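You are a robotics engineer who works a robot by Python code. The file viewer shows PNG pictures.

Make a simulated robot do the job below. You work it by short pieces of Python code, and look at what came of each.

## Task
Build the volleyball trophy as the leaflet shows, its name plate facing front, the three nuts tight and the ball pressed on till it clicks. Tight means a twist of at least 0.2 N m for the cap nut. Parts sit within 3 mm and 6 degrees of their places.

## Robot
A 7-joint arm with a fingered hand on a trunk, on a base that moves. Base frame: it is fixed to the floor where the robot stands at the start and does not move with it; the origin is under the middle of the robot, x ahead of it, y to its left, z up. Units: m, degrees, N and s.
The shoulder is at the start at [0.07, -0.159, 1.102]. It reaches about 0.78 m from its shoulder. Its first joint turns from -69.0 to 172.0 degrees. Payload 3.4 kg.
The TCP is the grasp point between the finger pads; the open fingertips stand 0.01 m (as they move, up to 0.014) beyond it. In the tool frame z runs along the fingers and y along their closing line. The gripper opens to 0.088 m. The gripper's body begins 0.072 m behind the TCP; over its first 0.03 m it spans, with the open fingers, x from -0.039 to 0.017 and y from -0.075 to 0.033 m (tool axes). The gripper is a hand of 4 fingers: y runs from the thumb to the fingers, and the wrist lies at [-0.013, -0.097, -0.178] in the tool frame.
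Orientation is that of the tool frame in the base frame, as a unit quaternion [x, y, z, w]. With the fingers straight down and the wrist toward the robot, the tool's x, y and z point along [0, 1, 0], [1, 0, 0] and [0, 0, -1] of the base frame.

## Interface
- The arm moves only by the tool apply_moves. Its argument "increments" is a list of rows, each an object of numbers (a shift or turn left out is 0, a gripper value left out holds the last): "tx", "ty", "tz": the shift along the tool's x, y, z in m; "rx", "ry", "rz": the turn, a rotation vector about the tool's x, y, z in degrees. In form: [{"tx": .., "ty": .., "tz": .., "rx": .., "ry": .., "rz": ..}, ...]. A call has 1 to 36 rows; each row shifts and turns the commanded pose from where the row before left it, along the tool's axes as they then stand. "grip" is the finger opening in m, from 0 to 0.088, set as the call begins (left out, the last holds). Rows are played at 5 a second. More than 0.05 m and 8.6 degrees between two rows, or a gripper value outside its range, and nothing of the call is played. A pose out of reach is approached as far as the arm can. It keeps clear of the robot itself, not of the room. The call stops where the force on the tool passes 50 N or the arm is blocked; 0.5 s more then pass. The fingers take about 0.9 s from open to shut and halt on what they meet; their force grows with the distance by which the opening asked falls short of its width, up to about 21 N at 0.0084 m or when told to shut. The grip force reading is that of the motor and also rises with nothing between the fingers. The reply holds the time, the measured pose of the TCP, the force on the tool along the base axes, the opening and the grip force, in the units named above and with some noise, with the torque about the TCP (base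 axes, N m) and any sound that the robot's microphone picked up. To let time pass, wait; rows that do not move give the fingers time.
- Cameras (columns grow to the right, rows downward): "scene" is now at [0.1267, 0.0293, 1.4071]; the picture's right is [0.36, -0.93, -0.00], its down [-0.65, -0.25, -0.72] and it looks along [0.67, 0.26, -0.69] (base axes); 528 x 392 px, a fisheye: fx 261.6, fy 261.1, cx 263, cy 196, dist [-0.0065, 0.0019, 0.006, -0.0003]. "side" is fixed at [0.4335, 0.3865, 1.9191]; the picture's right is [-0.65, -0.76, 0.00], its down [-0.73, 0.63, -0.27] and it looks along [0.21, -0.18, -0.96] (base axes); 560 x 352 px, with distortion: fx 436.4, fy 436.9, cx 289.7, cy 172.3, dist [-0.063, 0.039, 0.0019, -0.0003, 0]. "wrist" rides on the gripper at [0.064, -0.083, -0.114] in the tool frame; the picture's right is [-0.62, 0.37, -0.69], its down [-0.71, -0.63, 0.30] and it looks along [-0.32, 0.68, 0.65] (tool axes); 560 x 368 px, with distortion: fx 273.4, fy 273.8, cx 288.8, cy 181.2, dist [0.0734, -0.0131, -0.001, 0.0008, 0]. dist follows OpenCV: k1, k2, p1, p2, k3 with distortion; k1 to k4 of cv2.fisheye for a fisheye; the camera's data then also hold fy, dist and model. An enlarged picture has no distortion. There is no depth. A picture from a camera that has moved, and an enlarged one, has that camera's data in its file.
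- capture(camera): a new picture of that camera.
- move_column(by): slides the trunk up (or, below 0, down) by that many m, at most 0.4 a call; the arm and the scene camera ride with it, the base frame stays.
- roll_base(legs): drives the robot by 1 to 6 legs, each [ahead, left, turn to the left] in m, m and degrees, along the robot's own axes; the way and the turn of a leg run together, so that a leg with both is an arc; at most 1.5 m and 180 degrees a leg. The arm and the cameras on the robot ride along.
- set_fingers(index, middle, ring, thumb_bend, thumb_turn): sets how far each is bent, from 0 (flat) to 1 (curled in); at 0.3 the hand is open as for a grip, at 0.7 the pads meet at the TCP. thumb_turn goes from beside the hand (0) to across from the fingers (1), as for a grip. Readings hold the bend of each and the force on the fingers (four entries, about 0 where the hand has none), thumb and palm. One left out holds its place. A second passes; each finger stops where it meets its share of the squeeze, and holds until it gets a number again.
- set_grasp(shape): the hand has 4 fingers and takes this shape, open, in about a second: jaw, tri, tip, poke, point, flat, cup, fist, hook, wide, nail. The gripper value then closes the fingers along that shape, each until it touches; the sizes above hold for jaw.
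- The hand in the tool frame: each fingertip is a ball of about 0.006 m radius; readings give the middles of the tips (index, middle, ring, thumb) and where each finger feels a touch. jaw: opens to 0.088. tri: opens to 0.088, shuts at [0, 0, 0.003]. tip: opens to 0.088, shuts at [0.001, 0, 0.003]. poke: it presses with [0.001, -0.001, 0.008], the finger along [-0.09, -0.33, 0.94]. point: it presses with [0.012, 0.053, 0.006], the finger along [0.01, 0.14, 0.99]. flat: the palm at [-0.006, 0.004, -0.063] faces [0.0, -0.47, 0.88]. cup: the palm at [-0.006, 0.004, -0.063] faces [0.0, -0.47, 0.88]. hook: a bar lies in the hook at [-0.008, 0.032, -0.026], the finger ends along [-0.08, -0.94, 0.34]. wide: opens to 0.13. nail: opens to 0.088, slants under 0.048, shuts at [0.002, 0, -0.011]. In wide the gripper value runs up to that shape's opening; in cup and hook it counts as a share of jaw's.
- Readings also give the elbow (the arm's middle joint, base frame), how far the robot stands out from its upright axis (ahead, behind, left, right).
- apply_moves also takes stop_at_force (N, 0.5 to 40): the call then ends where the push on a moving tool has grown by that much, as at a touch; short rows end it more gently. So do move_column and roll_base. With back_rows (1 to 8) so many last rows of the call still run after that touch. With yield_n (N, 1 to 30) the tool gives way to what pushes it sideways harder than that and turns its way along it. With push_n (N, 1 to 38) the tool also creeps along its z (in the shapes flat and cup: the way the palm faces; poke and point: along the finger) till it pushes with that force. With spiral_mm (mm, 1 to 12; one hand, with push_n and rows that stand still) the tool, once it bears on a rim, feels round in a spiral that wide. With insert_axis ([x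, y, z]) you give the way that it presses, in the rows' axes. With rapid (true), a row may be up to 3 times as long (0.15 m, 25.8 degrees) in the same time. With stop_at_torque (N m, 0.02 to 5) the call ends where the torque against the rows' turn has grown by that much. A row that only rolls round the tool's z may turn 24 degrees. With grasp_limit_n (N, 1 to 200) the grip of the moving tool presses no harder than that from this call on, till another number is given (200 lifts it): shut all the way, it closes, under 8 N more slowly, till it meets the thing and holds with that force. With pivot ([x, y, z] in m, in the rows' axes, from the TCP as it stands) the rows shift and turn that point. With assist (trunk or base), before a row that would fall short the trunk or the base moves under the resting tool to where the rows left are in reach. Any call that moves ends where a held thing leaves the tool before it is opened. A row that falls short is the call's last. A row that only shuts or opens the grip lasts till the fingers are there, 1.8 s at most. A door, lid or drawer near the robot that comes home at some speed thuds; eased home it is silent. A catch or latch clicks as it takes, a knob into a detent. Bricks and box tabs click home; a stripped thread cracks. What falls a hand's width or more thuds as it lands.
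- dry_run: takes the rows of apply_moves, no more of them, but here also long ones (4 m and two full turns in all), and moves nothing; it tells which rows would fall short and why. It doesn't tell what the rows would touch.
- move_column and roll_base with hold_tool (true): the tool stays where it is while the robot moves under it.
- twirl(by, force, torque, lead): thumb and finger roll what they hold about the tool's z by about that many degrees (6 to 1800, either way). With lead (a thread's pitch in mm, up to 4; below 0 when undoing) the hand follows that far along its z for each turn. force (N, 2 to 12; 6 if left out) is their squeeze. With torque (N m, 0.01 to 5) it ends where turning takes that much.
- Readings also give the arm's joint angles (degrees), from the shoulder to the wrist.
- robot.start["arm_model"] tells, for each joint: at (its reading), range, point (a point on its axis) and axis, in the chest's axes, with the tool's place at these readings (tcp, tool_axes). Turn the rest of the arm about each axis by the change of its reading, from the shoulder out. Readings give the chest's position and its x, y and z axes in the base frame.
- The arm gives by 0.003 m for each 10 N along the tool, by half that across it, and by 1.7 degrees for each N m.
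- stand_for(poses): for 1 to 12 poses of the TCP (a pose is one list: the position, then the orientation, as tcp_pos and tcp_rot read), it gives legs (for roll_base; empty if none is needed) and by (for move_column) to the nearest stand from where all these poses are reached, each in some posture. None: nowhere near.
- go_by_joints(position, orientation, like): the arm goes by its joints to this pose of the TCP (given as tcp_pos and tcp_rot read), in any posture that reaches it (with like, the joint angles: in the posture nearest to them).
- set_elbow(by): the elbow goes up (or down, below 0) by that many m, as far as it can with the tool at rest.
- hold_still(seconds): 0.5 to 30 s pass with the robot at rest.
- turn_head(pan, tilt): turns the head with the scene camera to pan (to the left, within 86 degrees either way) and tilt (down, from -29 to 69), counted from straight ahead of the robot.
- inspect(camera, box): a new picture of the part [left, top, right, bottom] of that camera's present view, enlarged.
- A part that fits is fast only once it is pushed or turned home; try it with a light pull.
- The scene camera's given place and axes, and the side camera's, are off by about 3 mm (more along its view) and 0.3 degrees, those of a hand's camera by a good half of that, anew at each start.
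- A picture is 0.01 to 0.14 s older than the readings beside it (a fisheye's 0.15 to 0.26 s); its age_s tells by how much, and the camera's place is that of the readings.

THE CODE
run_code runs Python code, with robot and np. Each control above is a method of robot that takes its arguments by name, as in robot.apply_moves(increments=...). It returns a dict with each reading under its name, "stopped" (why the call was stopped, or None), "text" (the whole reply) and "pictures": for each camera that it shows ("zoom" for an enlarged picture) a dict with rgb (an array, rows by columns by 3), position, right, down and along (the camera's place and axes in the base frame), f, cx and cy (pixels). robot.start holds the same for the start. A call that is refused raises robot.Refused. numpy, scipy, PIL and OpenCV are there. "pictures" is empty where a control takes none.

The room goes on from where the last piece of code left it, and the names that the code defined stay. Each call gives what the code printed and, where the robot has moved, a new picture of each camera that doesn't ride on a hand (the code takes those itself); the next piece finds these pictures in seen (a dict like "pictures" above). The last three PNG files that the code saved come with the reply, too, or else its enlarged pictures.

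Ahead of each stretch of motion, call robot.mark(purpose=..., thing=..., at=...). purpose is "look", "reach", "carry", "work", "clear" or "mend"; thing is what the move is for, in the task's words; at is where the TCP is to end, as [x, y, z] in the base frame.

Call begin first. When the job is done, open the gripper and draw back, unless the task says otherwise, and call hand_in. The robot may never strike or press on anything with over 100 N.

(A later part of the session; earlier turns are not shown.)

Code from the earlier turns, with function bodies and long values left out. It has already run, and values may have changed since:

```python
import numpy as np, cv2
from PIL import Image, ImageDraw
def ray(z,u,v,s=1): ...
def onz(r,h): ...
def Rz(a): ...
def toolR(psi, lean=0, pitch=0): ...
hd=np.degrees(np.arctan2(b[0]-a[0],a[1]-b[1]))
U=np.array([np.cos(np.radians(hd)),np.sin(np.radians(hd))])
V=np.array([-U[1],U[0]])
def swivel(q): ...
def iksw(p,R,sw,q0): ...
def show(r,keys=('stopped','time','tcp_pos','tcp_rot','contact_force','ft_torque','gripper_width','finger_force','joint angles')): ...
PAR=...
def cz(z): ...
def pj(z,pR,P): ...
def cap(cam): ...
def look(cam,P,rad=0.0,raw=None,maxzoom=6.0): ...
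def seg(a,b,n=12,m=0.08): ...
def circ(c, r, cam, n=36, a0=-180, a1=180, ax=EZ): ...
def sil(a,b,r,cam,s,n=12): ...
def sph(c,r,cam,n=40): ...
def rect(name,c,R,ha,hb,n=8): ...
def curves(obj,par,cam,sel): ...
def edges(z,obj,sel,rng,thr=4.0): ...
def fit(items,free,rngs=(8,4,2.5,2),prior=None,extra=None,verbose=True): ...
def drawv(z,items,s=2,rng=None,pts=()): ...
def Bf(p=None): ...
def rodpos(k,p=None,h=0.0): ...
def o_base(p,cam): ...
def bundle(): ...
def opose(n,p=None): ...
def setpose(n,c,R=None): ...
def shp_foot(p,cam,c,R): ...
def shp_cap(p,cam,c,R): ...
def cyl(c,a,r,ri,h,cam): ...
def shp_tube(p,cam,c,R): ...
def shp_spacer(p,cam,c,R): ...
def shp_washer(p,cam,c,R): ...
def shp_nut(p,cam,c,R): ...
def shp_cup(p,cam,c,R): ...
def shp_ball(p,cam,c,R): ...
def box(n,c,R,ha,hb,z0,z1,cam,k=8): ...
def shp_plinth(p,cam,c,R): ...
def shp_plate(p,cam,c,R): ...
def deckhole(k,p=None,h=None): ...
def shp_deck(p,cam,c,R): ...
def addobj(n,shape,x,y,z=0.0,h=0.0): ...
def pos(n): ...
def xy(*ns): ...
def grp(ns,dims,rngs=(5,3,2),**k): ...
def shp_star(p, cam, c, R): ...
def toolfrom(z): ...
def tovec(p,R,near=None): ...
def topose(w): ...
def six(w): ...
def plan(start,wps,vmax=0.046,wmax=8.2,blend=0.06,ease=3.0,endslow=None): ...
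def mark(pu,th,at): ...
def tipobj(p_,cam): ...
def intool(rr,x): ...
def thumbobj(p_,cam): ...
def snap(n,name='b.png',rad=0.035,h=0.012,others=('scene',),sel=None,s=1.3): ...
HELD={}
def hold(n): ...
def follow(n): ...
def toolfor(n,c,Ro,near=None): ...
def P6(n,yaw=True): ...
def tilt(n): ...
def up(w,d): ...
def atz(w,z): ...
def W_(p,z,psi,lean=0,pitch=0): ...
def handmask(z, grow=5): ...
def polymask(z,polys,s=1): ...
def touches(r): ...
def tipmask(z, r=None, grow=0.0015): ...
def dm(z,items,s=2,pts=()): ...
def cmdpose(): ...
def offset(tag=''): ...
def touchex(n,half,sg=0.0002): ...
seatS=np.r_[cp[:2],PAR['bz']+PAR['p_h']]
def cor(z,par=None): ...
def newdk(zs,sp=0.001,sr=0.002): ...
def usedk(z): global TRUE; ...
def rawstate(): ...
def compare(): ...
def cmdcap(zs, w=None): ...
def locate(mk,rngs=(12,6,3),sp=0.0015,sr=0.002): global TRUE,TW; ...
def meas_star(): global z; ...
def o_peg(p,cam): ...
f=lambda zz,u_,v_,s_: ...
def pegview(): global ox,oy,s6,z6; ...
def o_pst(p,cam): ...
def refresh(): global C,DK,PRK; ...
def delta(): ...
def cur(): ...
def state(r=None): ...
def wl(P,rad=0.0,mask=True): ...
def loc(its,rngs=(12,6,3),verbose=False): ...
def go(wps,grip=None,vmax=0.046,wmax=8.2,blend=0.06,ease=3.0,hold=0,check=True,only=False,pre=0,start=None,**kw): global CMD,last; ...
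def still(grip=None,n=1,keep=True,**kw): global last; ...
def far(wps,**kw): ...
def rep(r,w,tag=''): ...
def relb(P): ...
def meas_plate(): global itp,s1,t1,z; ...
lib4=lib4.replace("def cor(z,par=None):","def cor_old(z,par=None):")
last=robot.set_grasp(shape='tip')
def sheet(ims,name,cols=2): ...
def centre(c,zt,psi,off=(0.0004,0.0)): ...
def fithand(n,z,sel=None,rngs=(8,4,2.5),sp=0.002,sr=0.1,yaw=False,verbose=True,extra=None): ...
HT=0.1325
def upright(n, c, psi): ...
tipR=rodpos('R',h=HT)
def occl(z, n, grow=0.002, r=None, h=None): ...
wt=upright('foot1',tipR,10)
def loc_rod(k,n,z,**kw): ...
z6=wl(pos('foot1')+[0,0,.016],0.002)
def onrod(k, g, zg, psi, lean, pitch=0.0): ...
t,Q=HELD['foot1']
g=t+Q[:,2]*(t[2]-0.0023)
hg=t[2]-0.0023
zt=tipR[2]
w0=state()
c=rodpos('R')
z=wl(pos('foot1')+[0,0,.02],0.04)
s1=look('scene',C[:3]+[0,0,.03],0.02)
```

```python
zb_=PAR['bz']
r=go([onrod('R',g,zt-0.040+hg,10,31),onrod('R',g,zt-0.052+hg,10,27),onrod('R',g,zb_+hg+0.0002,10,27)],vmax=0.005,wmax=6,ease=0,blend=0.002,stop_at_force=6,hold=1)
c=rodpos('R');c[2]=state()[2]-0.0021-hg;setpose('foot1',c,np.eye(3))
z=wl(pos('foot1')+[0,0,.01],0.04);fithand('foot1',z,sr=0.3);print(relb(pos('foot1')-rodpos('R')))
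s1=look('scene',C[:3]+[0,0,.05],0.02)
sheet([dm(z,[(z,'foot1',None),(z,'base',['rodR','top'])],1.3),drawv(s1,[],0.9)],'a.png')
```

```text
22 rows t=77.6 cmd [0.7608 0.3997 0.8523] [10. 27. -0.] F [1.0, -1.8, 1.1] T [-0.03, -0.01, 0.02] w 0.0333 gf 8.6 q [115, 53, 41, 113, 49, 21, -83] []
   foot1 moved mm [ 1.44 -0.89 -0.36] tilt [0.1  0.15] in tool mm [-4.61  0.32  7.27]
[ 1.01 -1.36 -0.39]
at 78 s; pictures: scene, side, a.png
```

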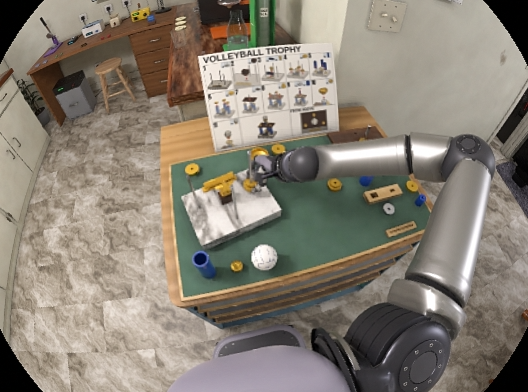

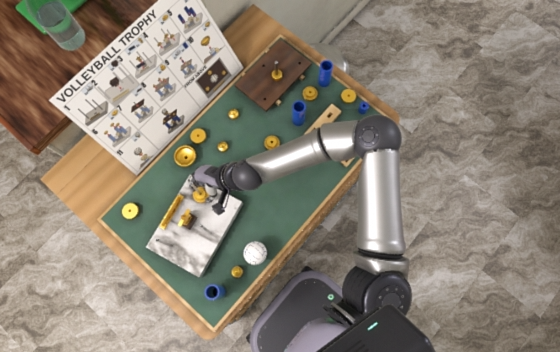

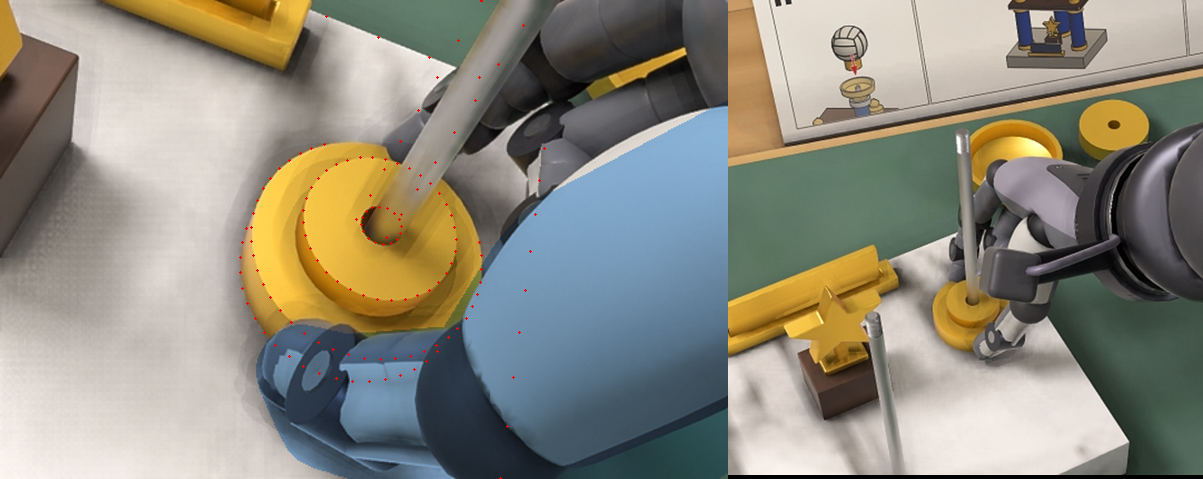

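```python
WB=np.array([0.0001,0,-0.0006])
setpose('foot1',rodpos('R'),np.eye(3))
def away(w,d,h,lean=None):
    # step toward the side that the hand leans to
    w=np.array(w,float).copy();a=np.radians(w[3]-90);w[0]+=d*np.cos(a);w[1]+=d*np.sin(a);w[2]+=h
    if lean is not None: w[4]=lean
    return w
w0=C.copy();wg=centre(pos('foot2'),PAR['mz']+0.0097,-22)
mark('clear','foot',away(w0,0.05,0.04));mark('reach','foot',wg)
r=far([away(w0,0.008,0.022),away(w0,0.06,0.045,18),up(wg,0.05),wg],grip=0.052,pre=1,hold=3,blend=[0.01,0.03,0.035],ease=4)
z=wl(pos('foot2')+[0,0,.01],0.03);loc([(z,'foot2',None)]);print(np.round((state()-wg)[:3]*1e3,2))
dm(z,[(z,'foot2',None)],1).save('a.png')
```

```text
15 rows t=81.6 cmd [0.7585 0.1714 0.8226] [-22.  -0.   0.] F [0.6, 0.3, 0.2] T [0.02, 0.0, 0.0] w 0.052 gf 0.1 q [134, 63, 16, 115, 47, 49, -80] ['mean force: [0.25, -0.28, -0.09]']
   true-cmd mm [-0.98  1.06 -0.48] deg [0.01 0.02 0.  ]
[-1.06  0.95  0.24]
at 82 s; pictures: scene, side, a.png
```

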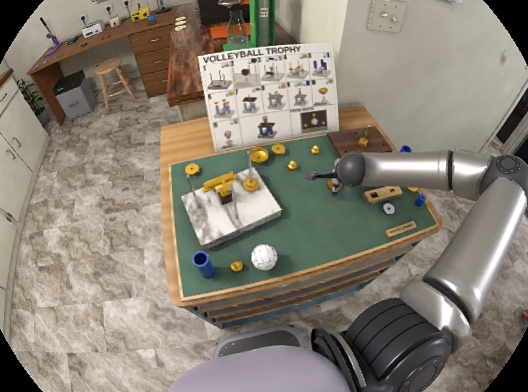

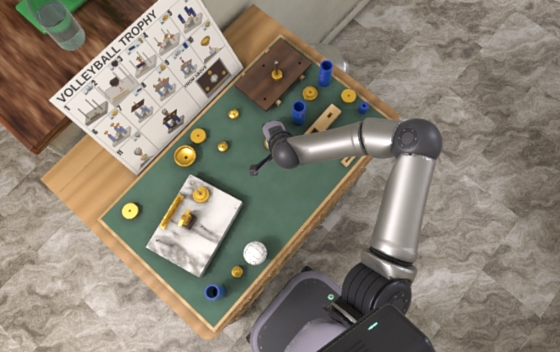

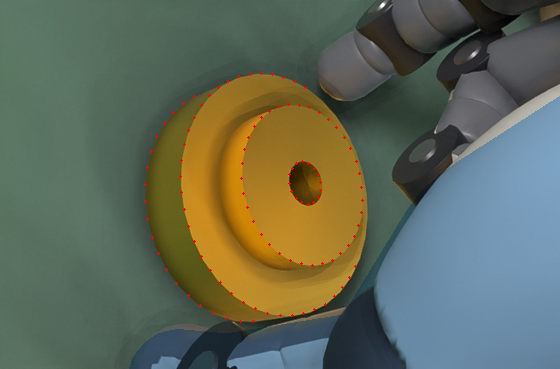

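```python
lib11=r'''
KIND={'foot':['foot1','foot2','foot3'],'cap':['capL','capM','capR'],'tube':['tubeL','tube2','tube3'],'nut':['nut1','nut2','nut3']}
def solids():
    p=PAR;S=[];c,R=Bf()
    S.append(('b',c,R,[p['ha'],p['hb']],-.032,0));S.append(('b',c+R@[p['sa'],0,0],R,[p['sha'],p['shb']],0,p['sh']))
    for k in 'LRB': S.append(('c',rodpos(k),R,p['rr'],0,HT))
    def cy(n,*L):
        c,R=opose(n)
        for r,a,b in L: S.append(('c',c,R,r,a,b))
    for n in KIND['foot']: cy(n,(p['f_r'],0,p['f_h']),(p['f_s'],0,p['f_t']))
    for n in KIND['cap']: cy(n,(p['f_r'],p['f_t']-p['f_h'],p['f_t']),(p['f_s'],0,p['f_t']))
    for n in KIND['tube']: cy(n,(p['t_r'],0,p['t_h']))
    for n in KIND['nut']: cy(n,(p['n_r']-.0004,0,p['n_h']),(.008,0,.026))
    cy('spacer',(p['s_r'],0,p['s_h']));cy('washer',(p['w_r'],0,p['w_h']));cy('cup',(p['u_r'],p['u_b'],p['u_b']+.001),(.012,0,.008));cy('ball',(p['v_s'],0,.02))
    c,R=opose('ball');q=c+R[:,2]*p['v_h'];S.append(('k',q,q+1e-6,p['v_r']))
    c,R=opose('plinth');S.append(('b',c,R,[p['p_a'],p['p_b']],0,p['p_h']))
    c,R=opose('plate');S.append(('b',c,R,[p['l_a'],p['l_b']],0,p['l_h']))
    c,R=opose('star');S.append(('b',c,R,[.006,.024],0.0,.053))
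    c,R=opose('deck');S.append(('b',c+R[:,0]*p['d_c'],R,[p['d_a'],p['d_b']],0,p['d_h']));cy('deck',(p['d_br'],0,p['d_h']+p['d_bh']),(p['d_rr'],0,p['d_h']+.077))
    return S
def handsolids(pR=None,tips=None,shape=None):
    p,R=pR or cur();T=np.array(last['fingertips']) if tips is None else tips;shape=shape or last['shape'];t=T[3];k=t[1]+0.0248
    ch=[[(t,.0068),([0.001,-0.033+0.75*k,-0.016],.0088),([0.001,-0.037+0.45*k,-0.046],.0102),([0.003,-0.029+0.3*k,-0.062],.0155),([0.003,-0.02,-0.078],.015)]]
    for i,xm in enumerate((.012,-.009,-.03)):
        t=T[i]
        if t[2]>-0.02: ch.append([(t,.0068),([.7*t[0]+.3*xm,.8*t[1]+.014,-.006],.008),([.4*t[0]+.6*xm,.5*t[1]+.029,-.024],.0085),([xm,.026,-.062],.009)])
        else: ch.append([(t,.007),([t[0],.002,-.026],.008),([xm,.017,-.024],.008),([xm,.026,-.062],.009)])
    ch.append([([-.008,.008,-.08],.026),([-.013,-.045,-.11],.03),([-.013,-.097,-.178],.04)])
    S=[]
    for c in ch:
        for (a,ra),(b,rb) in zip(c[:-1],c[1:]): S.append(('k',p+R@a,p+R@b,max(ra,rb)))
    return S
def sdist(X,s):
    if s[0]=='k':
        a,b=s[1],s[2];d=b-a;t=np.clip((X-a)@d/(d@d),0,1);return np.linalg.norm(X-a-t[...,None]*d,axis=-1)-s[3]
    q=(X-s[1])@s[2];dz=np.maximum(s[4]-q[...,2],q[...,2]-s[5])
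    dr=np.hypot(q[...,0],q[...,1])-s[3] if s[0]=='c' else np.maximum(np.abs(q[...,0])-s[3][0],np.abs(q[...,1])-s[3][1])
    return np.where((dz>0)&(dr>0),np.hypot(dz,dr),np.maximum(dz,dr))
def visible(P,cam,S):
    d=cam-P;L=np.linalg.norm(d,axis=1);d=d/L[:,None];s=np.r_[np.arange(.001,.03,.001),np.arange(.03,.22,.002)]
    X=P[:,None]+d[:,None]*s[None,:,None];use=s[None]<L[:,None]-.02;thr=np.where(s<.03,-.0003,.0008)[None];ok=np.ones(len(P),bool)
    for q in S: ok&=~((sdist(X,q)<thr)&use).any(1)
    return ok
def vis(z,P,cam):
    if 'hand' not in z: return np.ones(len(P),bool)
    return visible(P,cam,solids()+(handsolids() if z['hand'] else []))
def wl(P,rad=0.0):
    z=look('wrist',P,rad);cmdcap([z],C);z['dk']=DK;z['piv']=C[:3].copy();z['hand']=True;return z
def sl(cam,P,rad=0.0):
    z=look(cam,P,rad);z['hand']=True;return z
'''
lib4=lib4.replace("    if 'mask' in z:\n","    ok&=vis(z,P,pR[0])\n    if 'mask' in z:\n").replace("P=P[np.linalg.norm(T,axis=1)>.5]\n","P=P[(np.linalg.norm(T,axis=1)>.5)&vis(zz,P,pR[0])]\n").replace("def sheet(","def sheet_old(")
open('lib4.py','w').write(lib4);exec(lib4);open('lib11.py','w').write(lib11);exec(lib11)
def grab(n,force,rad=0.03,h=0.01,sel=None):
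    r=still(grip=0,grasp_limit_n=force);z=wl(pos(n)+[0,0,h],rad);fithand(n,z,sel,rngs=(14,8,4,2.5));hold(n);return z
def survey(n,k,marks,h=0.004,rad=0.03,sel=None,show=True,bsel=('rod','top')):
    follow(n);z=wl(pos(n)+[0,0,h],rad);cB,RB=Bf()
    zb=wl([rodpos(k),rodpos(k,h=.11)],0.05)
    its=[(zb,'base',bsel),(z,'base',bsel)]+[(zb,m,None) for m in marks]
    loc(its[:1]+its[2:],rngs=(7,4));follow(n);loc(its,rngs=(5,2.5),verbose=True);follow(n);fithand(n,z,sel,rngs=(10,5,2.5));hold(n)
    if show: sheet([drawv(z,its+[(z,n,sel)],1.2),drawv(zb,its,1.2)],'a.png')
    return z,zb
z=grab('foot2',9)
tipB=rodpos('B',h=HT);wt=upright('foot2',tipB,-35);w0=state();print(wt)
mark('carry','foot',W_(tipB,PAR['bz']+.009,-35))
r=far([up(w0,0.06),atz(w0+[-0.02,0.06,0,0,0,0],1.025),up(wt,0.04),up(wt,0.005)],blend=[0.04,0.08,0.025],hold=3)
z,zb=survey('foot2','B',['foot1']);print(relb(pos('foot2')-tipB))
```

```text
still t=83.5 cmd [0.7584 0.1714 0.8226] [-22.  -0.   0.] F [-0.1, 0.7, 0.9] T [0.04, -0.02, -0.03] w 0.0323 gf 8.8 q [134, 63, 16, 115, 47, 49, -80] ['mean force: [0.24, 0.07, 0.32]']
   foot2 moved mm [-2.48  1.27  0.09] tilt [-0.5  -0.97] in tool mm [ 0.2  -1.35  9.85]
[  0.6701   0.4403   0.9864 -35.       0.0806   1.1043]
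16 rows t=85.1 cmd [0.7509 0.1933 0.9286] [-21.9   0.2   0.1] F [0.3, -0.9, 0.1] T [0.05, 0.04, 0.01] w 0.0085 gf 0.1 q [155, 64, 16, 122, 66, 60, -93] ['stopped in row 6: the held thing left the tool; the commanded pose is now the measured one']
   true-cmd mm [ 0.1  0.  -0.6] deg [0. 0. 0.]
wrist/base:0,-1.00 wrist/base:0,-1.00 wrist/foot1:0,-1.00
e27_0=0.0001(0.40) e27_1=0.0000(0.40) e27_2=-0.0006(0.40) e27_3=0.0000(0.60) e27_4=0.0000(0.60) e27_5=0.0000(0.60)
   true-cmd mm [ 0.1  0.  -0.6] deg [0. 0. 0.]
   foot2 moved mm [0.73 0.29 1.4 ] tilt [ 3.5  -4.08] in tool mm [ 0.75 -0.78  8.46]
[ -15.16 -259.73  -56.95]
at 85 s; pictures: scene, side, a.png
```

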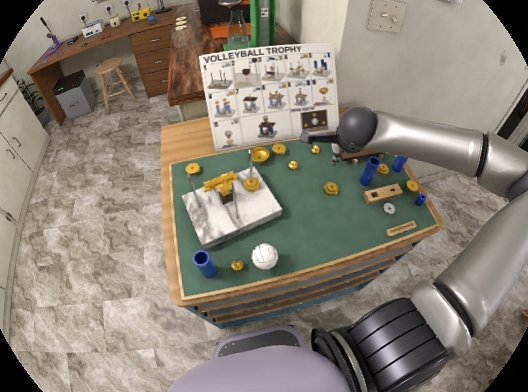

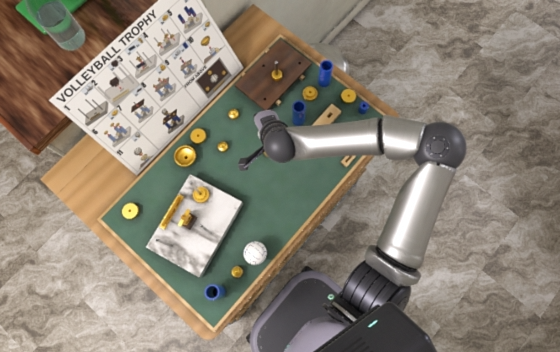

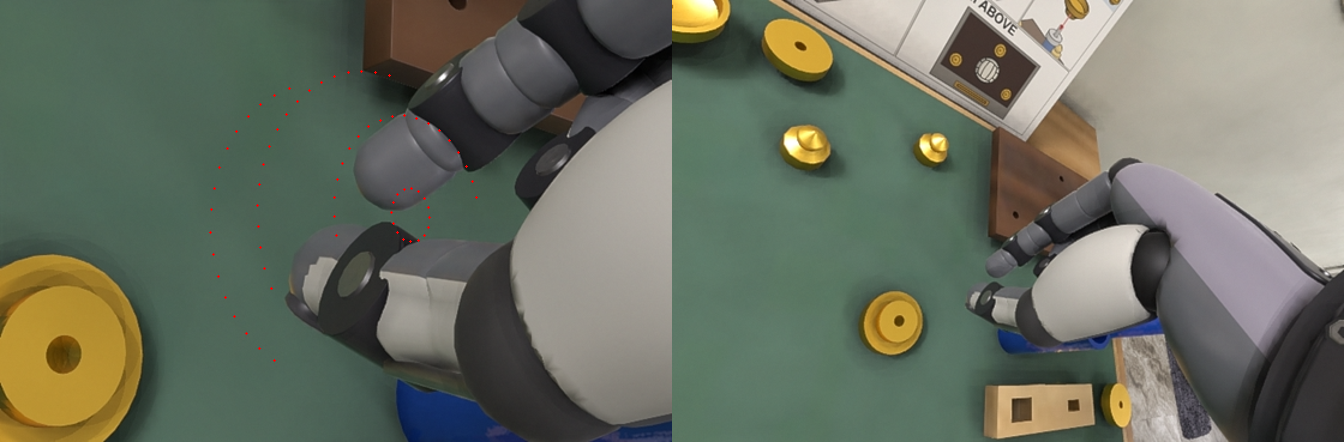

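```python
print(last['text'].split('\n')[-3:])
t1=look('side',[.75,.185,.82],0.02);s1=look('scene',[.75,.185,.82],0.02)
c0=onz(ray(cz(zb),899-672,321,1.2),PAR['mz']+.0157);print(c0);setpose('foot2',[c0[0],c0[1],PAR['mz']],np.eye(3))
fit([(s1,'foot2',None)],xy('foot2'),rngs=(8,4,2.5))
z=wl(pos('foot2')+[0,0,.01],0.03);loc([(z,'foot2',None)])
for n in ('nut2','nut3','tube2'):
    v=look('scene',pos(n)+[0,0,.02],0.01);c=pos(n).copy();fit([(v,n,None)],xy(n),rngs=(3,),verbose=False);print(n,np.round((pos(n)-c)*1e3,1));setpose(n,c)
wg=centre(pos('foot2'),PAR['mz']+0.0088,-25,off=(0.0006,-0.0007))
mark('mend','foot',wg)
r=go([up(wg,0.04),wg],grip=0.052,blend=0.03,ease=3,hold=3,vmax=0.03)
z=wl(pos('foot2')+[0,0,.01],0.03);loc([(z,'foot2',None)]);print(np.round((state()-wg)[:3]*1e3,2),last['fingertips'],last['finger forces'])
```

```text
['chest axes: [[0.9878, 0.156, -0.0012], [-0.156, 0.9878, 0.003], [0.0016, -0.0028, 1.0]]', 'head pan, tilt: [-15.0, 56.0]', 'stopped in row 6: the held thing left the tool; the commanded pose is now the measured one']
[0.7448 0.1868 0.8279]
scene/foot2:108,0.13
foot2x=0.7461(0.04) foot2y=0.1845(0.04)
   true-cmd mm [ 0.27  1.03 -1.45] deg [ 0.02 -0.   -0.  ]
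nut2 [ 0.3 -2.1  0. ]
nut3 [-0.7 -1.9  0. ]
tube2 [ 0.  -1.4  0. ]
10 rows t=87.4 cmd [0.7461 0.1826 0.8226] [-25.  -0.  -0.] F [0.1, 0.8, 1.3] T [-0.04, 0.01, -0.01] w 0.051 gf 0.1 q [134, 61, 16, 118, 47, 53, -74] ['mean force: [0.03, 0.01, -0.16]']
   true-cmd mm [ 1.62 -0.28 -0.57] deg [ 0.02  0.01 -0.  ]
[ 1.3  -1.33  1.05] [[-0.0002, 0.0317, 0.003], [-0.0073, -0.0027, -0.0385], [-0.0206, -0.0062, -0.0476], [-0.0002, -0.0331, 0.0026]] [0.1, 0.0, 0.0, 0.0, 0.0, 0.0]
at 87 s; pictures: scene, side, 961_zoom.png, 963_zoom.png, 979_zoom.png
```

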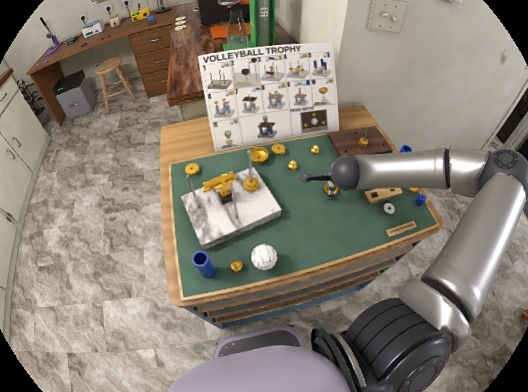

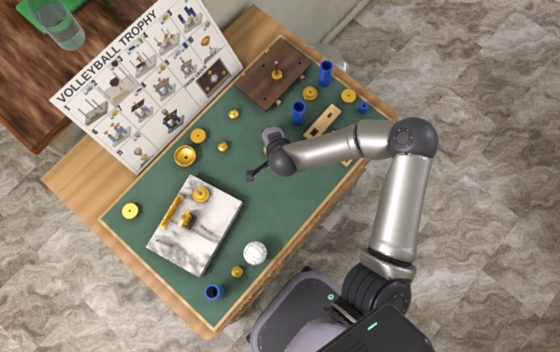

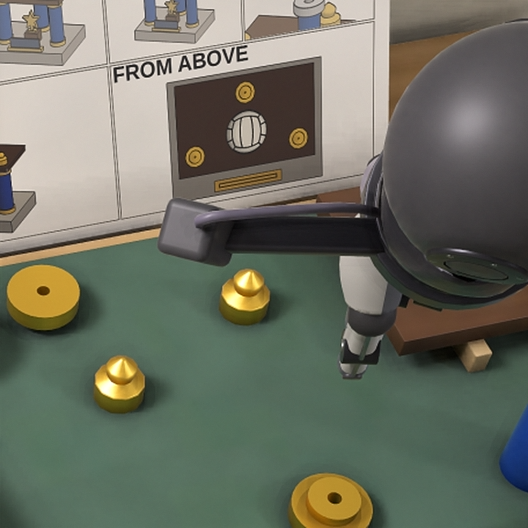

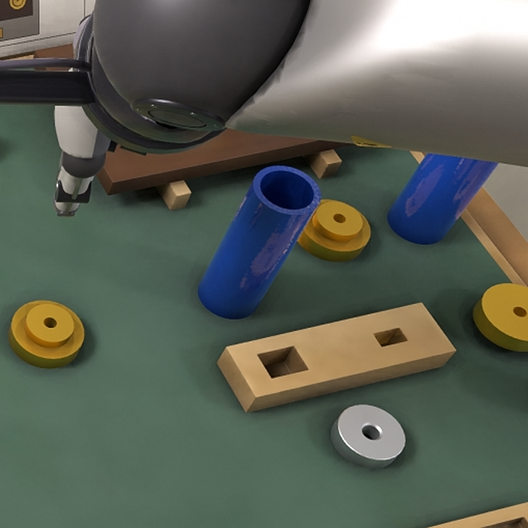

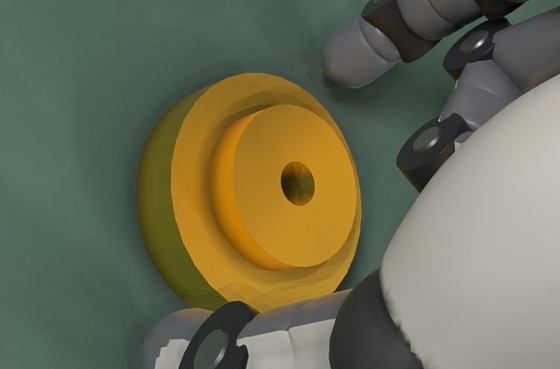

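```python
r=go([wg],ease=0,hold=1,check=False,grip=0.048)
z=wl(pos('foot2')+[0,0,.01],0.03);loc([(z,'foot2',None)]);print(np.round((state()-wg)[:3]*1e3,2),last['finger forces'])
z=grab('foot2',6);print(last['fingertips'],touches(last),last['finger forces'])
z6=wl(C[:3]+toolR(C[3])@[0,0.0,0.003],0.025)
drawv(z6,[(z6,'foot2',None)],1.6).save('a.png')
```

```text
2 rows t=88.2 cmd [0.7449 0.1841 0.8216] [-25.  -0.  -0.] F [-0.6, 0.1, -0.5] T [-0.02, -0.01, -0.02] w 0.0471 gf 0.0 q [134, 61, 16, 118, 46, 53, -73] []
   true-cmd mm [ 1.19 -1.39 -0.33] deg [ 0.02  0.01 -0.  ]
[-0.35 -0.94  0.29] [0.0, 0.0, 0.0, 0.1, 0.0, 0.0]
still t=89.5 cmd [0.7449 0.1841 0.8216] [-25.  -0.  -0.] F [0.5, -0.5, 0.0] T [0.02, 0.01, -0.03] w 0.0341 gf 6.3 q [134, 61, 16, 118, 46, 53, -73] ['mean force: [-0.01, -0.08, 0.05]']
   foot2 moved mm [-0.21  0.03  0.9 ] tilt [-0.3   0.43] in tool mm [ 1.54 -0.98  8.19]
[[0.0, 0.0227, 0.0028], [-0.0074, -0.0035, -0.0431], [-0.0211, -0.0059, -0.0487], [-0.0004, -0.023, 0.0029]] [[0.0005, 0.0178, 0.0036], None, None, [0.0008, -0.0193, 0.0021]] [4.9, 0.0, 0.0, 0.1, 4.9, 0.1]
at 89 s; pictures: scene, side, a.png
```

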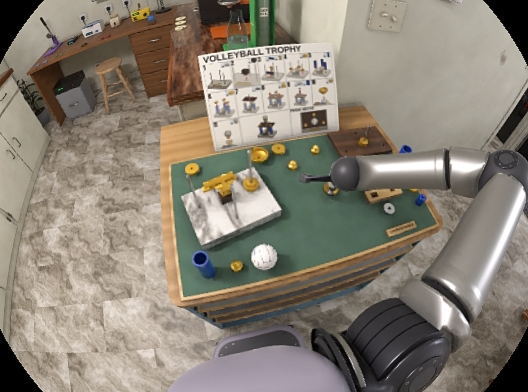

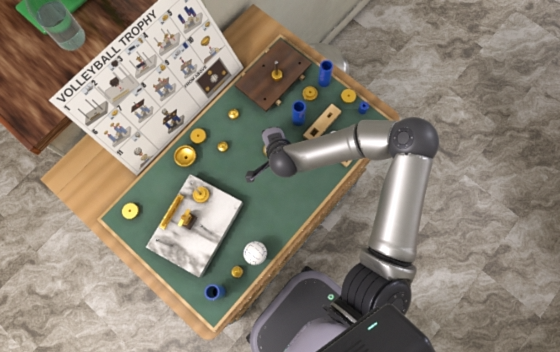

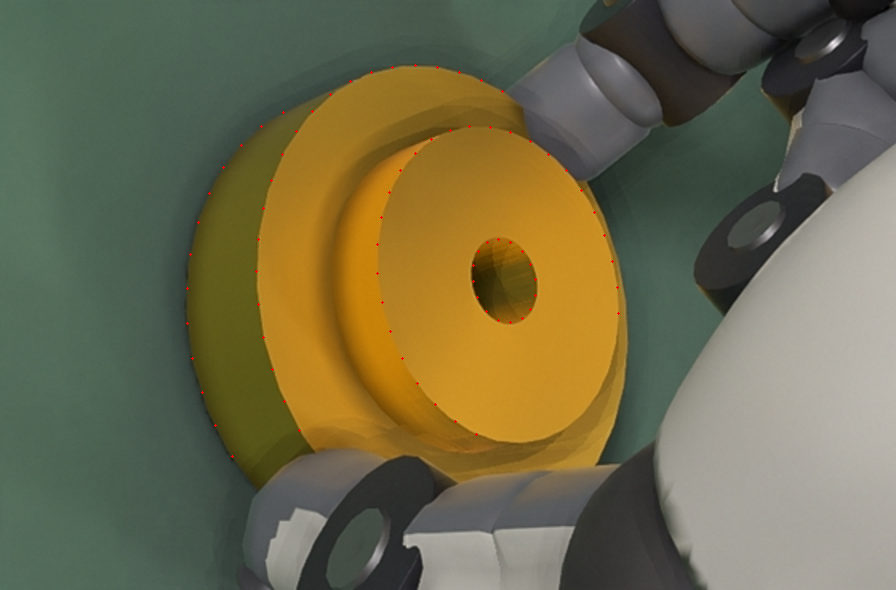

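```python
def fithand(n,z,sel=None,rngs=(8,4,2.5),free='xyab',sp=0.002,sr=0.1,extra=None):
    ks=[n+k for k in free];pr={k:(PAR[k],sp if k[-1] in 'xyz' else sr) for k in ks};c0=pos(n).copy()
    its=[(q,n,sel) for q in (z if isinstance(z,list) else [z])]
    fit(its,ks,rngs=rngs,prior=pr,verbose=False,extra=extra)
    ok,m,nn=edges(its[0][0],n,sel,3);pR=cor(its[0][0]);P,_=curves(n,PAR,pR[0],sel);res=np.abs(((pj(its[0][0],pR,P)-m)*nn).sum(1))[ok]
    p,R=cur();print('   %s moved mm'%n,np.round((pos(n)-c0)*1e3,2),'tilt',tilt(n)[:3 if 'h' in free else 2],'in tool mm',np.round(R.T@(pos(n)-p)*1e3,2),'pts %d res %.2f'%(len(res),np.median(res) if len(res) else -1))
PAR['foot2z']=0.0;fithand('foot2',z6);hold('foot2');w0=state()
mark('carry','foot',W_(tipB,PAR['bz']+.009,-35))
r=go([up(w0,0.02)],vmax=0.01,ease=2,hold=2,check=False);follow('foot2');z=wl(pos('foot2')+[0,0,.008],0.025);fithand('foot2',z);print(last['fingertips'],touches(last))
```

```text
foot2 moved mm [ 0.58 -0.62  0.  ] tilt [-0.38 -0.09] in tool mm [ 1.22 -0.19  9.09] pts 77 res 0.33
6 rows t=90.9 cmd [0.7449 0.1841 0.8416] [-25.  -0.  -0.] F [0.8, -0.1, -0.1] T [0.0, 0.0, -0.02] w 0.0327 gf 6.2 q [139, 63, 16, 120, 50, 55, -78] ['mean force: [-0.26, 0.1, 0.3]']
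   foot2 moved mm [-0.05  0.09  0.  ] tilt [-0.45  0.2 ] in tool mm [ 1.28 -0.28  9.09] pts 77 res 0.31
[[0.0, 0.0227, 0.0028], [-0.0067, -0.0019, -0.0496], [-0.0213, -0.0036, -0.0557], [0.0001, -0.023, 0.003]] [[-0.0004, 0.0183, 0.003], None, None, [0.0011, -0.0191, 0.003]]
at 91 s; pictures: scene, side, 1028_zoom.png
```

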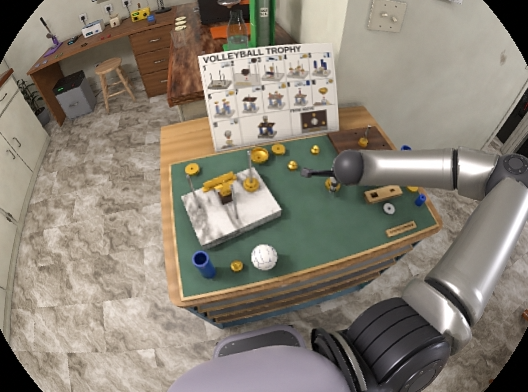

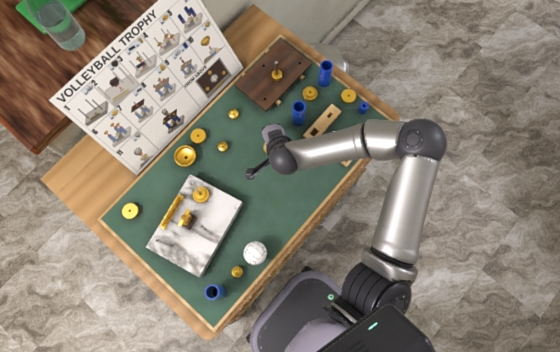

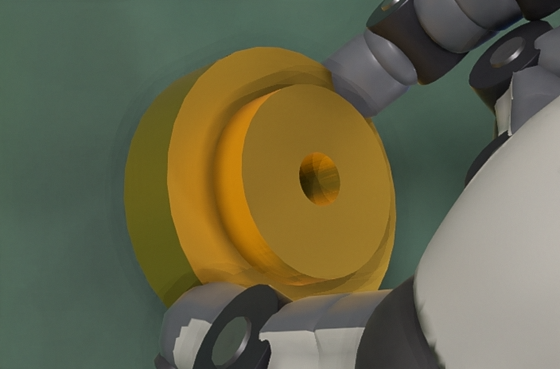

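```python
hold('foot2');wt=upright('foot2',tipB,-35);w0=state()
r=far([up(w0,0.05),atz(w0+[-0.02,0.06,0,0,0,0],1.02),up(wt,0.035),up(wt,0.005)],blend=[0.04,0.08,0.025],hold=3,vmax=0.04,ease=4)
if not r['stopped']:
    z,zb=survey('foot2','B',['foot1']);print(relb(pos('foot2')-tipB))
```

```text
18 rows t=94.6 cmd [0.6685 0.4401 0.9906] [-35.    0.5   0. ] F [-0.3, -0.6, 0.9] T [-0.02, 0.0, 0.01] w 0.0327 gf 6.1 q [144, 17, 51, 120, 99, 77, -51] ['mean force: [0.02, 0.31, -0.41]']
   true-cmd mm [-0.39 -0.34  0.04] deg [-0.02  0.04 -0.  ]
wrist/base:48,0.22 wrist/base:25,0.31 wrist/foot1:63,0.18
e32_0=-0.0003(0.07) e32_1=-0.0004(0.15) e32_2=-0.0001(0.18) e32_3=-0.0003(0.56) e32_4=0.0009(0.44) e32_5=-0.0002(0.52)
   true-cmd mm [-0.32 -0.4  -0.06] deg [-0.02  0.05 -0.01]
   foot2 moved mm [ 0.08 -0.06  0.  ] tilt [0.08 0.1 ] in tool mm [ 1.28 -0.17  9.09] pts 70 res 0.30
[-0.36 -0.44  4.96]
at 95 s; pictures: scene, side, a.png
```

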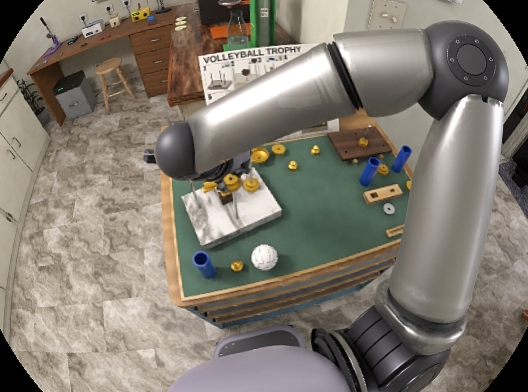

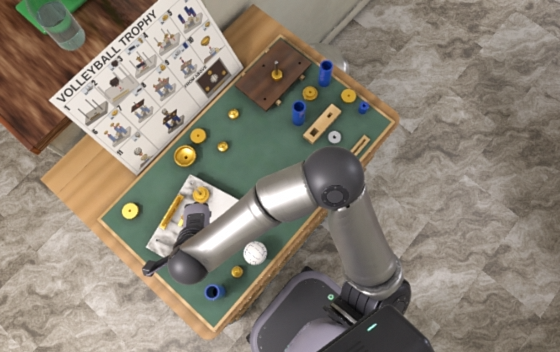

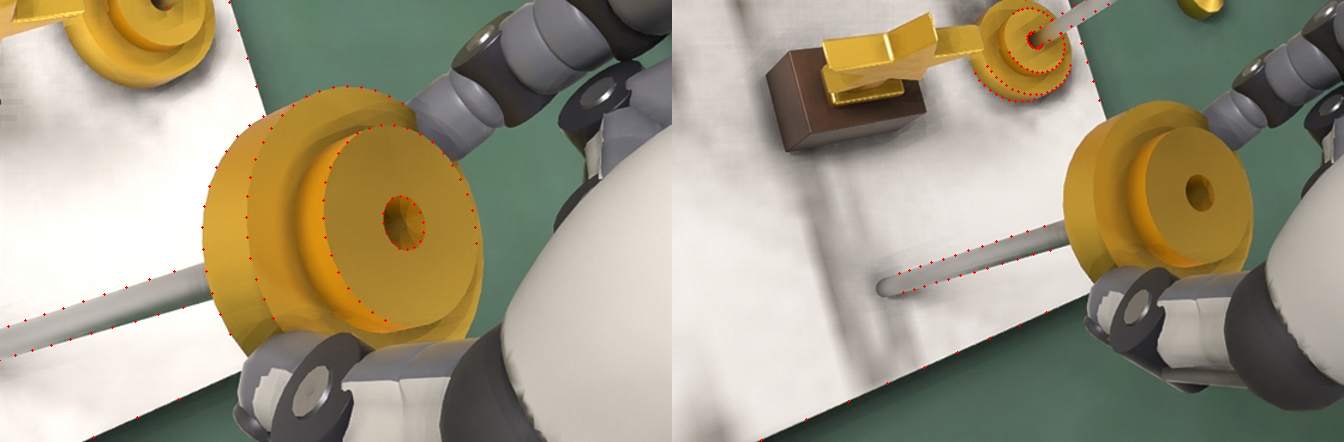

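```python
def slide_foot(n,k,psi,gain=0.6,force=5):
    t,Q=HELD[n];tips=np.array(last['fingertips']);gz=0.0028;gx=(tips[0,0]+tips[3,0])/2;hg=t[2]-gz;zt=PAR['bz']+HT
    off=(pos(n)-rodpos(k))*(1-gain);off[2]=0;wt=upright(n,rodpos(k,h=HT)+off,psi);p,R=topose(wt)
    g=np.array([gx,t[1],gz]);G=p+R@g
    def at(dz,lean): Rl=toolR(psi,lean,wt[5]);return np.r_[G+[0,0,dz]-Rl@g,psi,lean,wt[5]]
    wps=[up(wt,0.003),at(-0.018,wt[4]),at(-0.034,31),at(-0.046,27),at(-HT+0.0003,27)]
    return go(wps,vmax=0.005,wmax=6.5,ease=0,blend=[0.0005,0.002,0.002,0.002],stop_at_force=force,hold=1)
r=slide_foot('foot2','B',-35)
def after_foot(n,k):
    c=rodpos(k);c[2]=state()[2]-0.0085;setpose(n,c,np.eye(3));z=wl(pos(n)+[0,0,.01],0.04);fithand(n,z,free='xyzab',sr=0.3);print(relb(pos(n)-rodpos(k)))
    drawv(z,[(z,n,None),(z,'base',['rod','top'])],1.2).save('a.png')
after_foot('foot2','B')
```

```text
30 rows t=96.3 cmd [0.6684 0.4407 0.9741] [-35.1   0.8   0. ] F [-0.1, 0.2, -0.6] T [0.0, -0.01, 0.02] w 0.0323 gf 5.8 q [142, 16, 50, 121, 97, 75, -48] ["stopped in row 6: the force on the tool changed by as much as was asked; the commanded pose now lies on the row's line, as far along as the tool got"]
   foot2 moved mm [-0.24  0.61  1.63] tilt [-0.22  0.85] in tool mm [ 1.06 -0.59  6.89] pts 75 res 0.18
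[  0.     0.65 122.62]
at 96 s; pictures: scene, side, a.png
```

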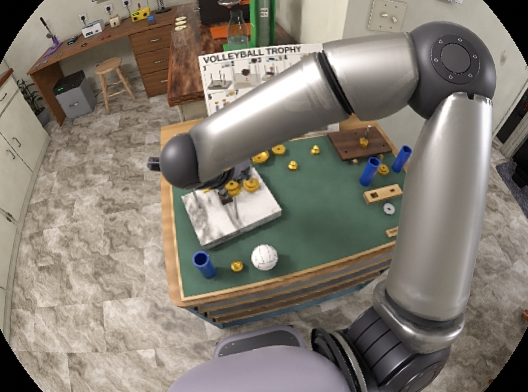

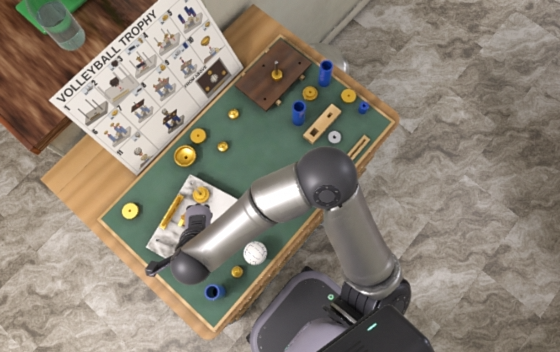

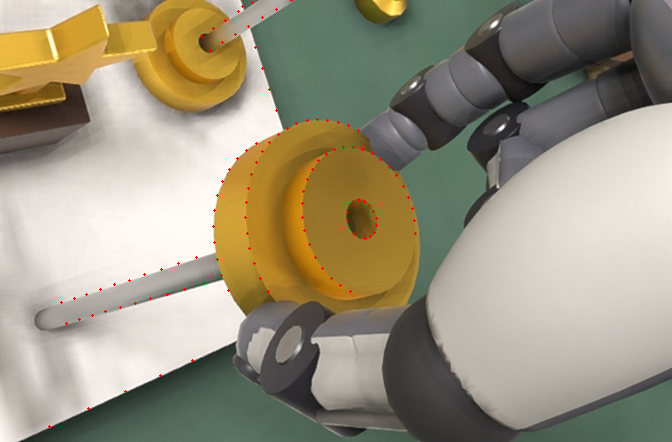

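```python
hold('foot2');z,zb=survey('foot2','B',['foot1'],show=False);print(relb(pos('foot2')-tipB))
c=pos('foot2');PAR['foot2z']=PAR['bz']+HT-0.0100-PAR['mz'];fithand('foot2',z);hold('foot2');print(relb(pos('foot2')+opose('foot2')[1][:,2]*0.01-tipB),last['fingertips'],touches(last))
s1=sl('scene',tipB,0.01);prs=newdk([s1],0.001,0.0005)
fit([(s1,'base',['rod','top'])],list(prs),rngs=(4,2.5),prior=prs)
u=pj(s1,cor(s1),tipB[None])[0]*3.5
sheet([drawv(z,[(z,'foot2',None),(z,'base',['rod','top'])],1.3),drawv(s1,[(s1,'foot2',None),(s1,'base',['rod'])],3.5).crop((int(u[0]-300),int(u[1]-240),int(u[0]+300),int(u[1]+240)))],'a.png',3)
```

```text
true-cmd mm [ 0.36  0.07 -0.9 ] deg [-0.01  0.01 -0.01]
wrist/base:44,0.16 wrist/base:23,0.15 wrist/foot1:59,0.22
e33_0=0.0004(0.07) e33_1=-0.0000(0.16) e33_2=-0.0010(0.17) e33_3=-0.0000(0.56) e33_4=0.0004(0.46) e33_5=-0.0003(0.52)
   true-cmd mm [ 0.44 -0.03 -1.  ] deg [-0.    0.02 -0.02]
   foot2 moved mm [-0.04 -0.01  0.  ] tilt [-0.15  0.87] in tool mm [ 1.03 -0.62  6.89] pts 74 res 0.22
[  0.26   0.51 -10.28]
   foot2 moved mm [-0.13  0.19  0.  ] tilt [-0.17  1.04] in tool mm [ 1.12 -0.84  6.61] pts 75 res 0.27
[ 0.39  0.7  -0.  ] [[0.0, 0.0227, 0.0028], [-0.0067, -0.0019, -0.0496], [-0.0213, -0.0036, -0.0557], [0.0001, -0.023, 0.003]] [[-0.0001, 0.0186, 0.0032], None, None, [-0.0004, -0.019, 0.0032]]
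scene/base:69,0.12
e34_0=0.0007(0.13) e34_1=0.0002(0.04) e34_2=0.0001(0.19) e34_3=0.0000(0.24) e34_4=0.0000(0.25) e34_5=0.0000(0.24)
at 96 s; pictures: a.png
```

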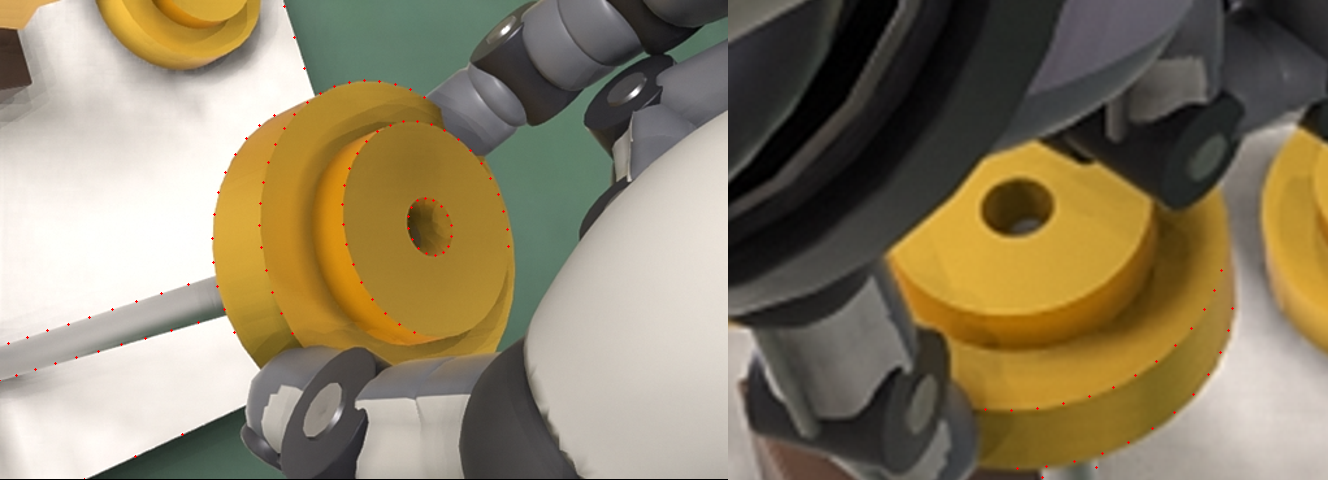

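```python
def slide_foot(n,k,psi,gain=1.0,force=5,first=0.003):
    t,Q=HELD[n];tips=np.array(last['fingertips']);gz=0.0028;gx=(tips[0,0]+tips[3,0])/2;hg=t[2]-gz;zt=PAR['bz']+HT
    off=(pos(n)-rodpos(k))*(1-gain);off[2]=0;wt=upright(n,rodpos(k,h=HT)+off,psi);p,R=topose(wt)
    g=np.array([gx,t[1],gz]);G=p+R@g
    def at(dz,lean): Rl=toolR(psi,lean,wt[5]);return np.r_[G+[0,0,dz]-Rl@g,psi,lean,wt[5]]
    end=-HT+max(0.0003,0.0068-hg)
    wps=[up(wt,first),at(-0.018,wt[4]),at(-0.034,31),at(-0.046,27),at(end,27)]
    return go(wps,vmax=0.005,wmax=6.5,ease=0,blend=[0.0003,0.002,0.002,0.002],stop_at_force=force,hold=1)
r=slide_foot('foot2','B',-35,first=-0.0092);after_foot('foot2','B')
```

```text
27 rows t=101.9 cmd [0.6675 0.44   0.854 ] [-35.   27.   -0.7] F [0.2, -2.1, -0.2] T [0.0, 0.01, 0.01] w 0.0316 gf 5.6 q [124, 16, 36, 135, 45, 69, 4] []
   foot2 moved mm [-0.75 -0.84  1.24] tilt [ 0.27 -1.54] in tool mm [-2.55  0.09  6.85] pts 59 res 0.20
[-1.   -0.51  2.14]
at 102 s; pictures: scene, side, a.png
```

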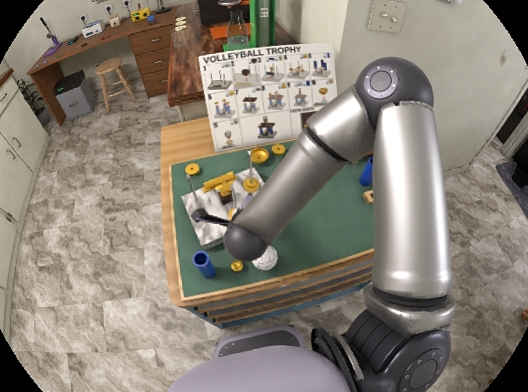

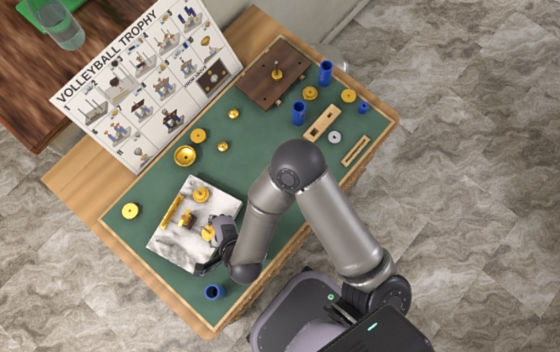

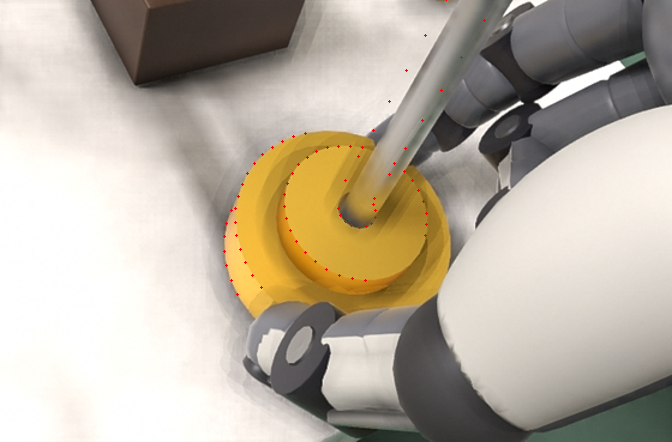

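```python
lib12=r'''
def named_solids():
    S=solids();N=['marble','holder','rodL','rodR','rodB']+[n for n in KIND['foot']+KIND['cap'] for _ in (0,1)]+KIND['tube']+[n for n in KIND['nut'] for _ in (0,1)]+['spacer','washer','cup','cup','ball','ball','plinth','plate','star','deck','boss','deckrod']
    out=list(zip(N,S));Rt=Rz(hd)
    c,R=opose('cup');out.append(('cup',('c',c,R,PAR['u_r'],.012,PAR['u_h'])))
    out.append(('stand',('b',np.array([.712,.0365,.812]),Rt,[.014,.05],0,.016)))
    out.append(('leaflet',('b',np.r_[1.03*U+0.17*V,.81],Rt,[.035,.22],0,.33)))
    return out
def tipsfor(w,shape):
    y=w/2+.006
    if shape=='tip': return np.array([[0,y,.003],[-.007,-.003,-.045],[-.021,-.005,-.05],[0,-y,.0025]])
    return np.array([[.0072,y,.003],[-.0075,y,.003],[-.021,-.006,-.047],[0,-y,.002]])
def clear(path,w=None,held=None,ignore=(),lim=0.012,shape=None):
    shape=shape or last['shape'];tips=tipsfor(last['gripper_width'] if w is None else w,shape)
    H=handsolids((np.zeros(3),np.eye(3)),tips,shape);H+=[('k',np.array([.068,-.091,-.122]),np.array([.0681,-.091,-.122]),.018),('k',np.array([.068,-.091,-.122]),np.array([.005,-.07,-.135]),.009),('k',np.array([-.013,-.047,-.112]),np.array([-.013,-.06,-.128]),.036)]
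    nm=['thumb']*4+['index']*3+['middle']*3+['ring']*3+['palm']*2+['camera','bracket','flange']
    X=[];Rr=[];Nn=[]
    for s,n in zip(H,nm):
        for t in np.linspace(0,1,6): X.append(s[1]+(s[2]-s[1])*t);Rr.append(s[3]-.001);Nn.append(n)
    if held:
        t,Q=HELD[held[0]]
        for q in held[1]: X.append(t+Q@q);Rr.append(0.0);Nn.append('held')
    X=np.array(X);Rr=np.array(Rr);path=np.array(path);d=np.concatenate([np.linspace(a,b,5)[:-1] for a,b in zip(path[:-1],path[1:])]+[path[-1:]])
    PW=np.array([topose(q)[0]+X@topose(q)[1].T for q in d]);res={}
    for n,s in named_solids():
        if n in ignore or (held and n==held[0]): continue
        D=sdist(PW,s)-Rr;i,j=np.unravel_index(D.argmin(),D.shape)
        if D[i,j]<lim and D[i,j]<res.get(n,(1,))[0]: res[n]=(D[i,j],Nn[j],i/4)
    print('   clearance:',', '.join('%s-%s %.0fmm@%.1f'%(n,v[1],v[0]*1e3,v[2]) for n,v in res.items()) or 'free','(%d rows)'%(len(path)-1))
    return res
def ring(r,z,n=12): return [np.array([r*np.cos(a),r*np.sin(a),z]) for a in np.arange(n)*2*np.pi/n]
def tryp(wps,w=None,held=None,ignore=(),shape=None,**kw):
    p=go(wps,only=True,start=C+np.r_[WB,0,0,0],**kw);clear(p,w,held,ignore,shape=shape);return p
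'''
open('lib12.py','w').write(lib12);exec(lib12)
setpose('foot2',rodpos('B'),np.eye(3))
w0=C.copy()
for psi in (-135,-145,-160):
    wg=centre(pos('foot3'),PAR['mz']+0.0088,psi,off=(0.0003,-0.0005))
    a=away(w0,0.008,0.025);b=away(w0,0.06,0.075,15);b[3]-=8
    wp=[a,b,[0.72,0.17,0.99,psi+30],up(wg,0.13),wg]
    tryp(wp,0.050,ignore=('foot3',),blend=[0.01,0.03,0.08,0.04],ease=3)
```

```text
20 every row is in reach
   clearance: marble-thumb -1mm@0.0, rodB-middle 10mm@0.0, foot2-thumb 4mm@0.0, tube3-index 8mm@18.2 (20 rows)
21 would fall short: row 18, 19 (row 18: the arm is stretched; short by 0.022 m and 0.0 degrees; no clear posture reaches the last pose from here; it does with the base 0.1 m ahead and 0.0 to the left; it does with the tool turned by [17.0, -25.0, 0.0] degrees about the base axes; with assist the robot looks for a place from which the rows are in reach)
   clearance: marble-thumb -1mm@0.0, rodB-middle 10mm@0.0, foot2-thumb 4mm@0.0, tube3-index 12mm@19.5, deck-thumb 9mm@21.0 (21 rows)
23 would fall short: row 19, 21 (row 19: joint 6 at its end (1 is at the shoulder); short by 0.032 m and 4.0 degrees; no clear posture reaches the last pose from here; it does with the base 0.1 m ahead and 0.0 to the left; it does with the tool turned by [10.0, -28.0, 0.0] degrees about the base axes; with assist the robot looks for a place from which the rows are in reach)
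   clearance: marble-thumb -1mm@0.0, rodB-middle 10mm@0.0, foot2-thumb 4mm@0.0, deck-thumb 6mm@23.0 (23 rows)
at 102 s; pictures: scene, side
```

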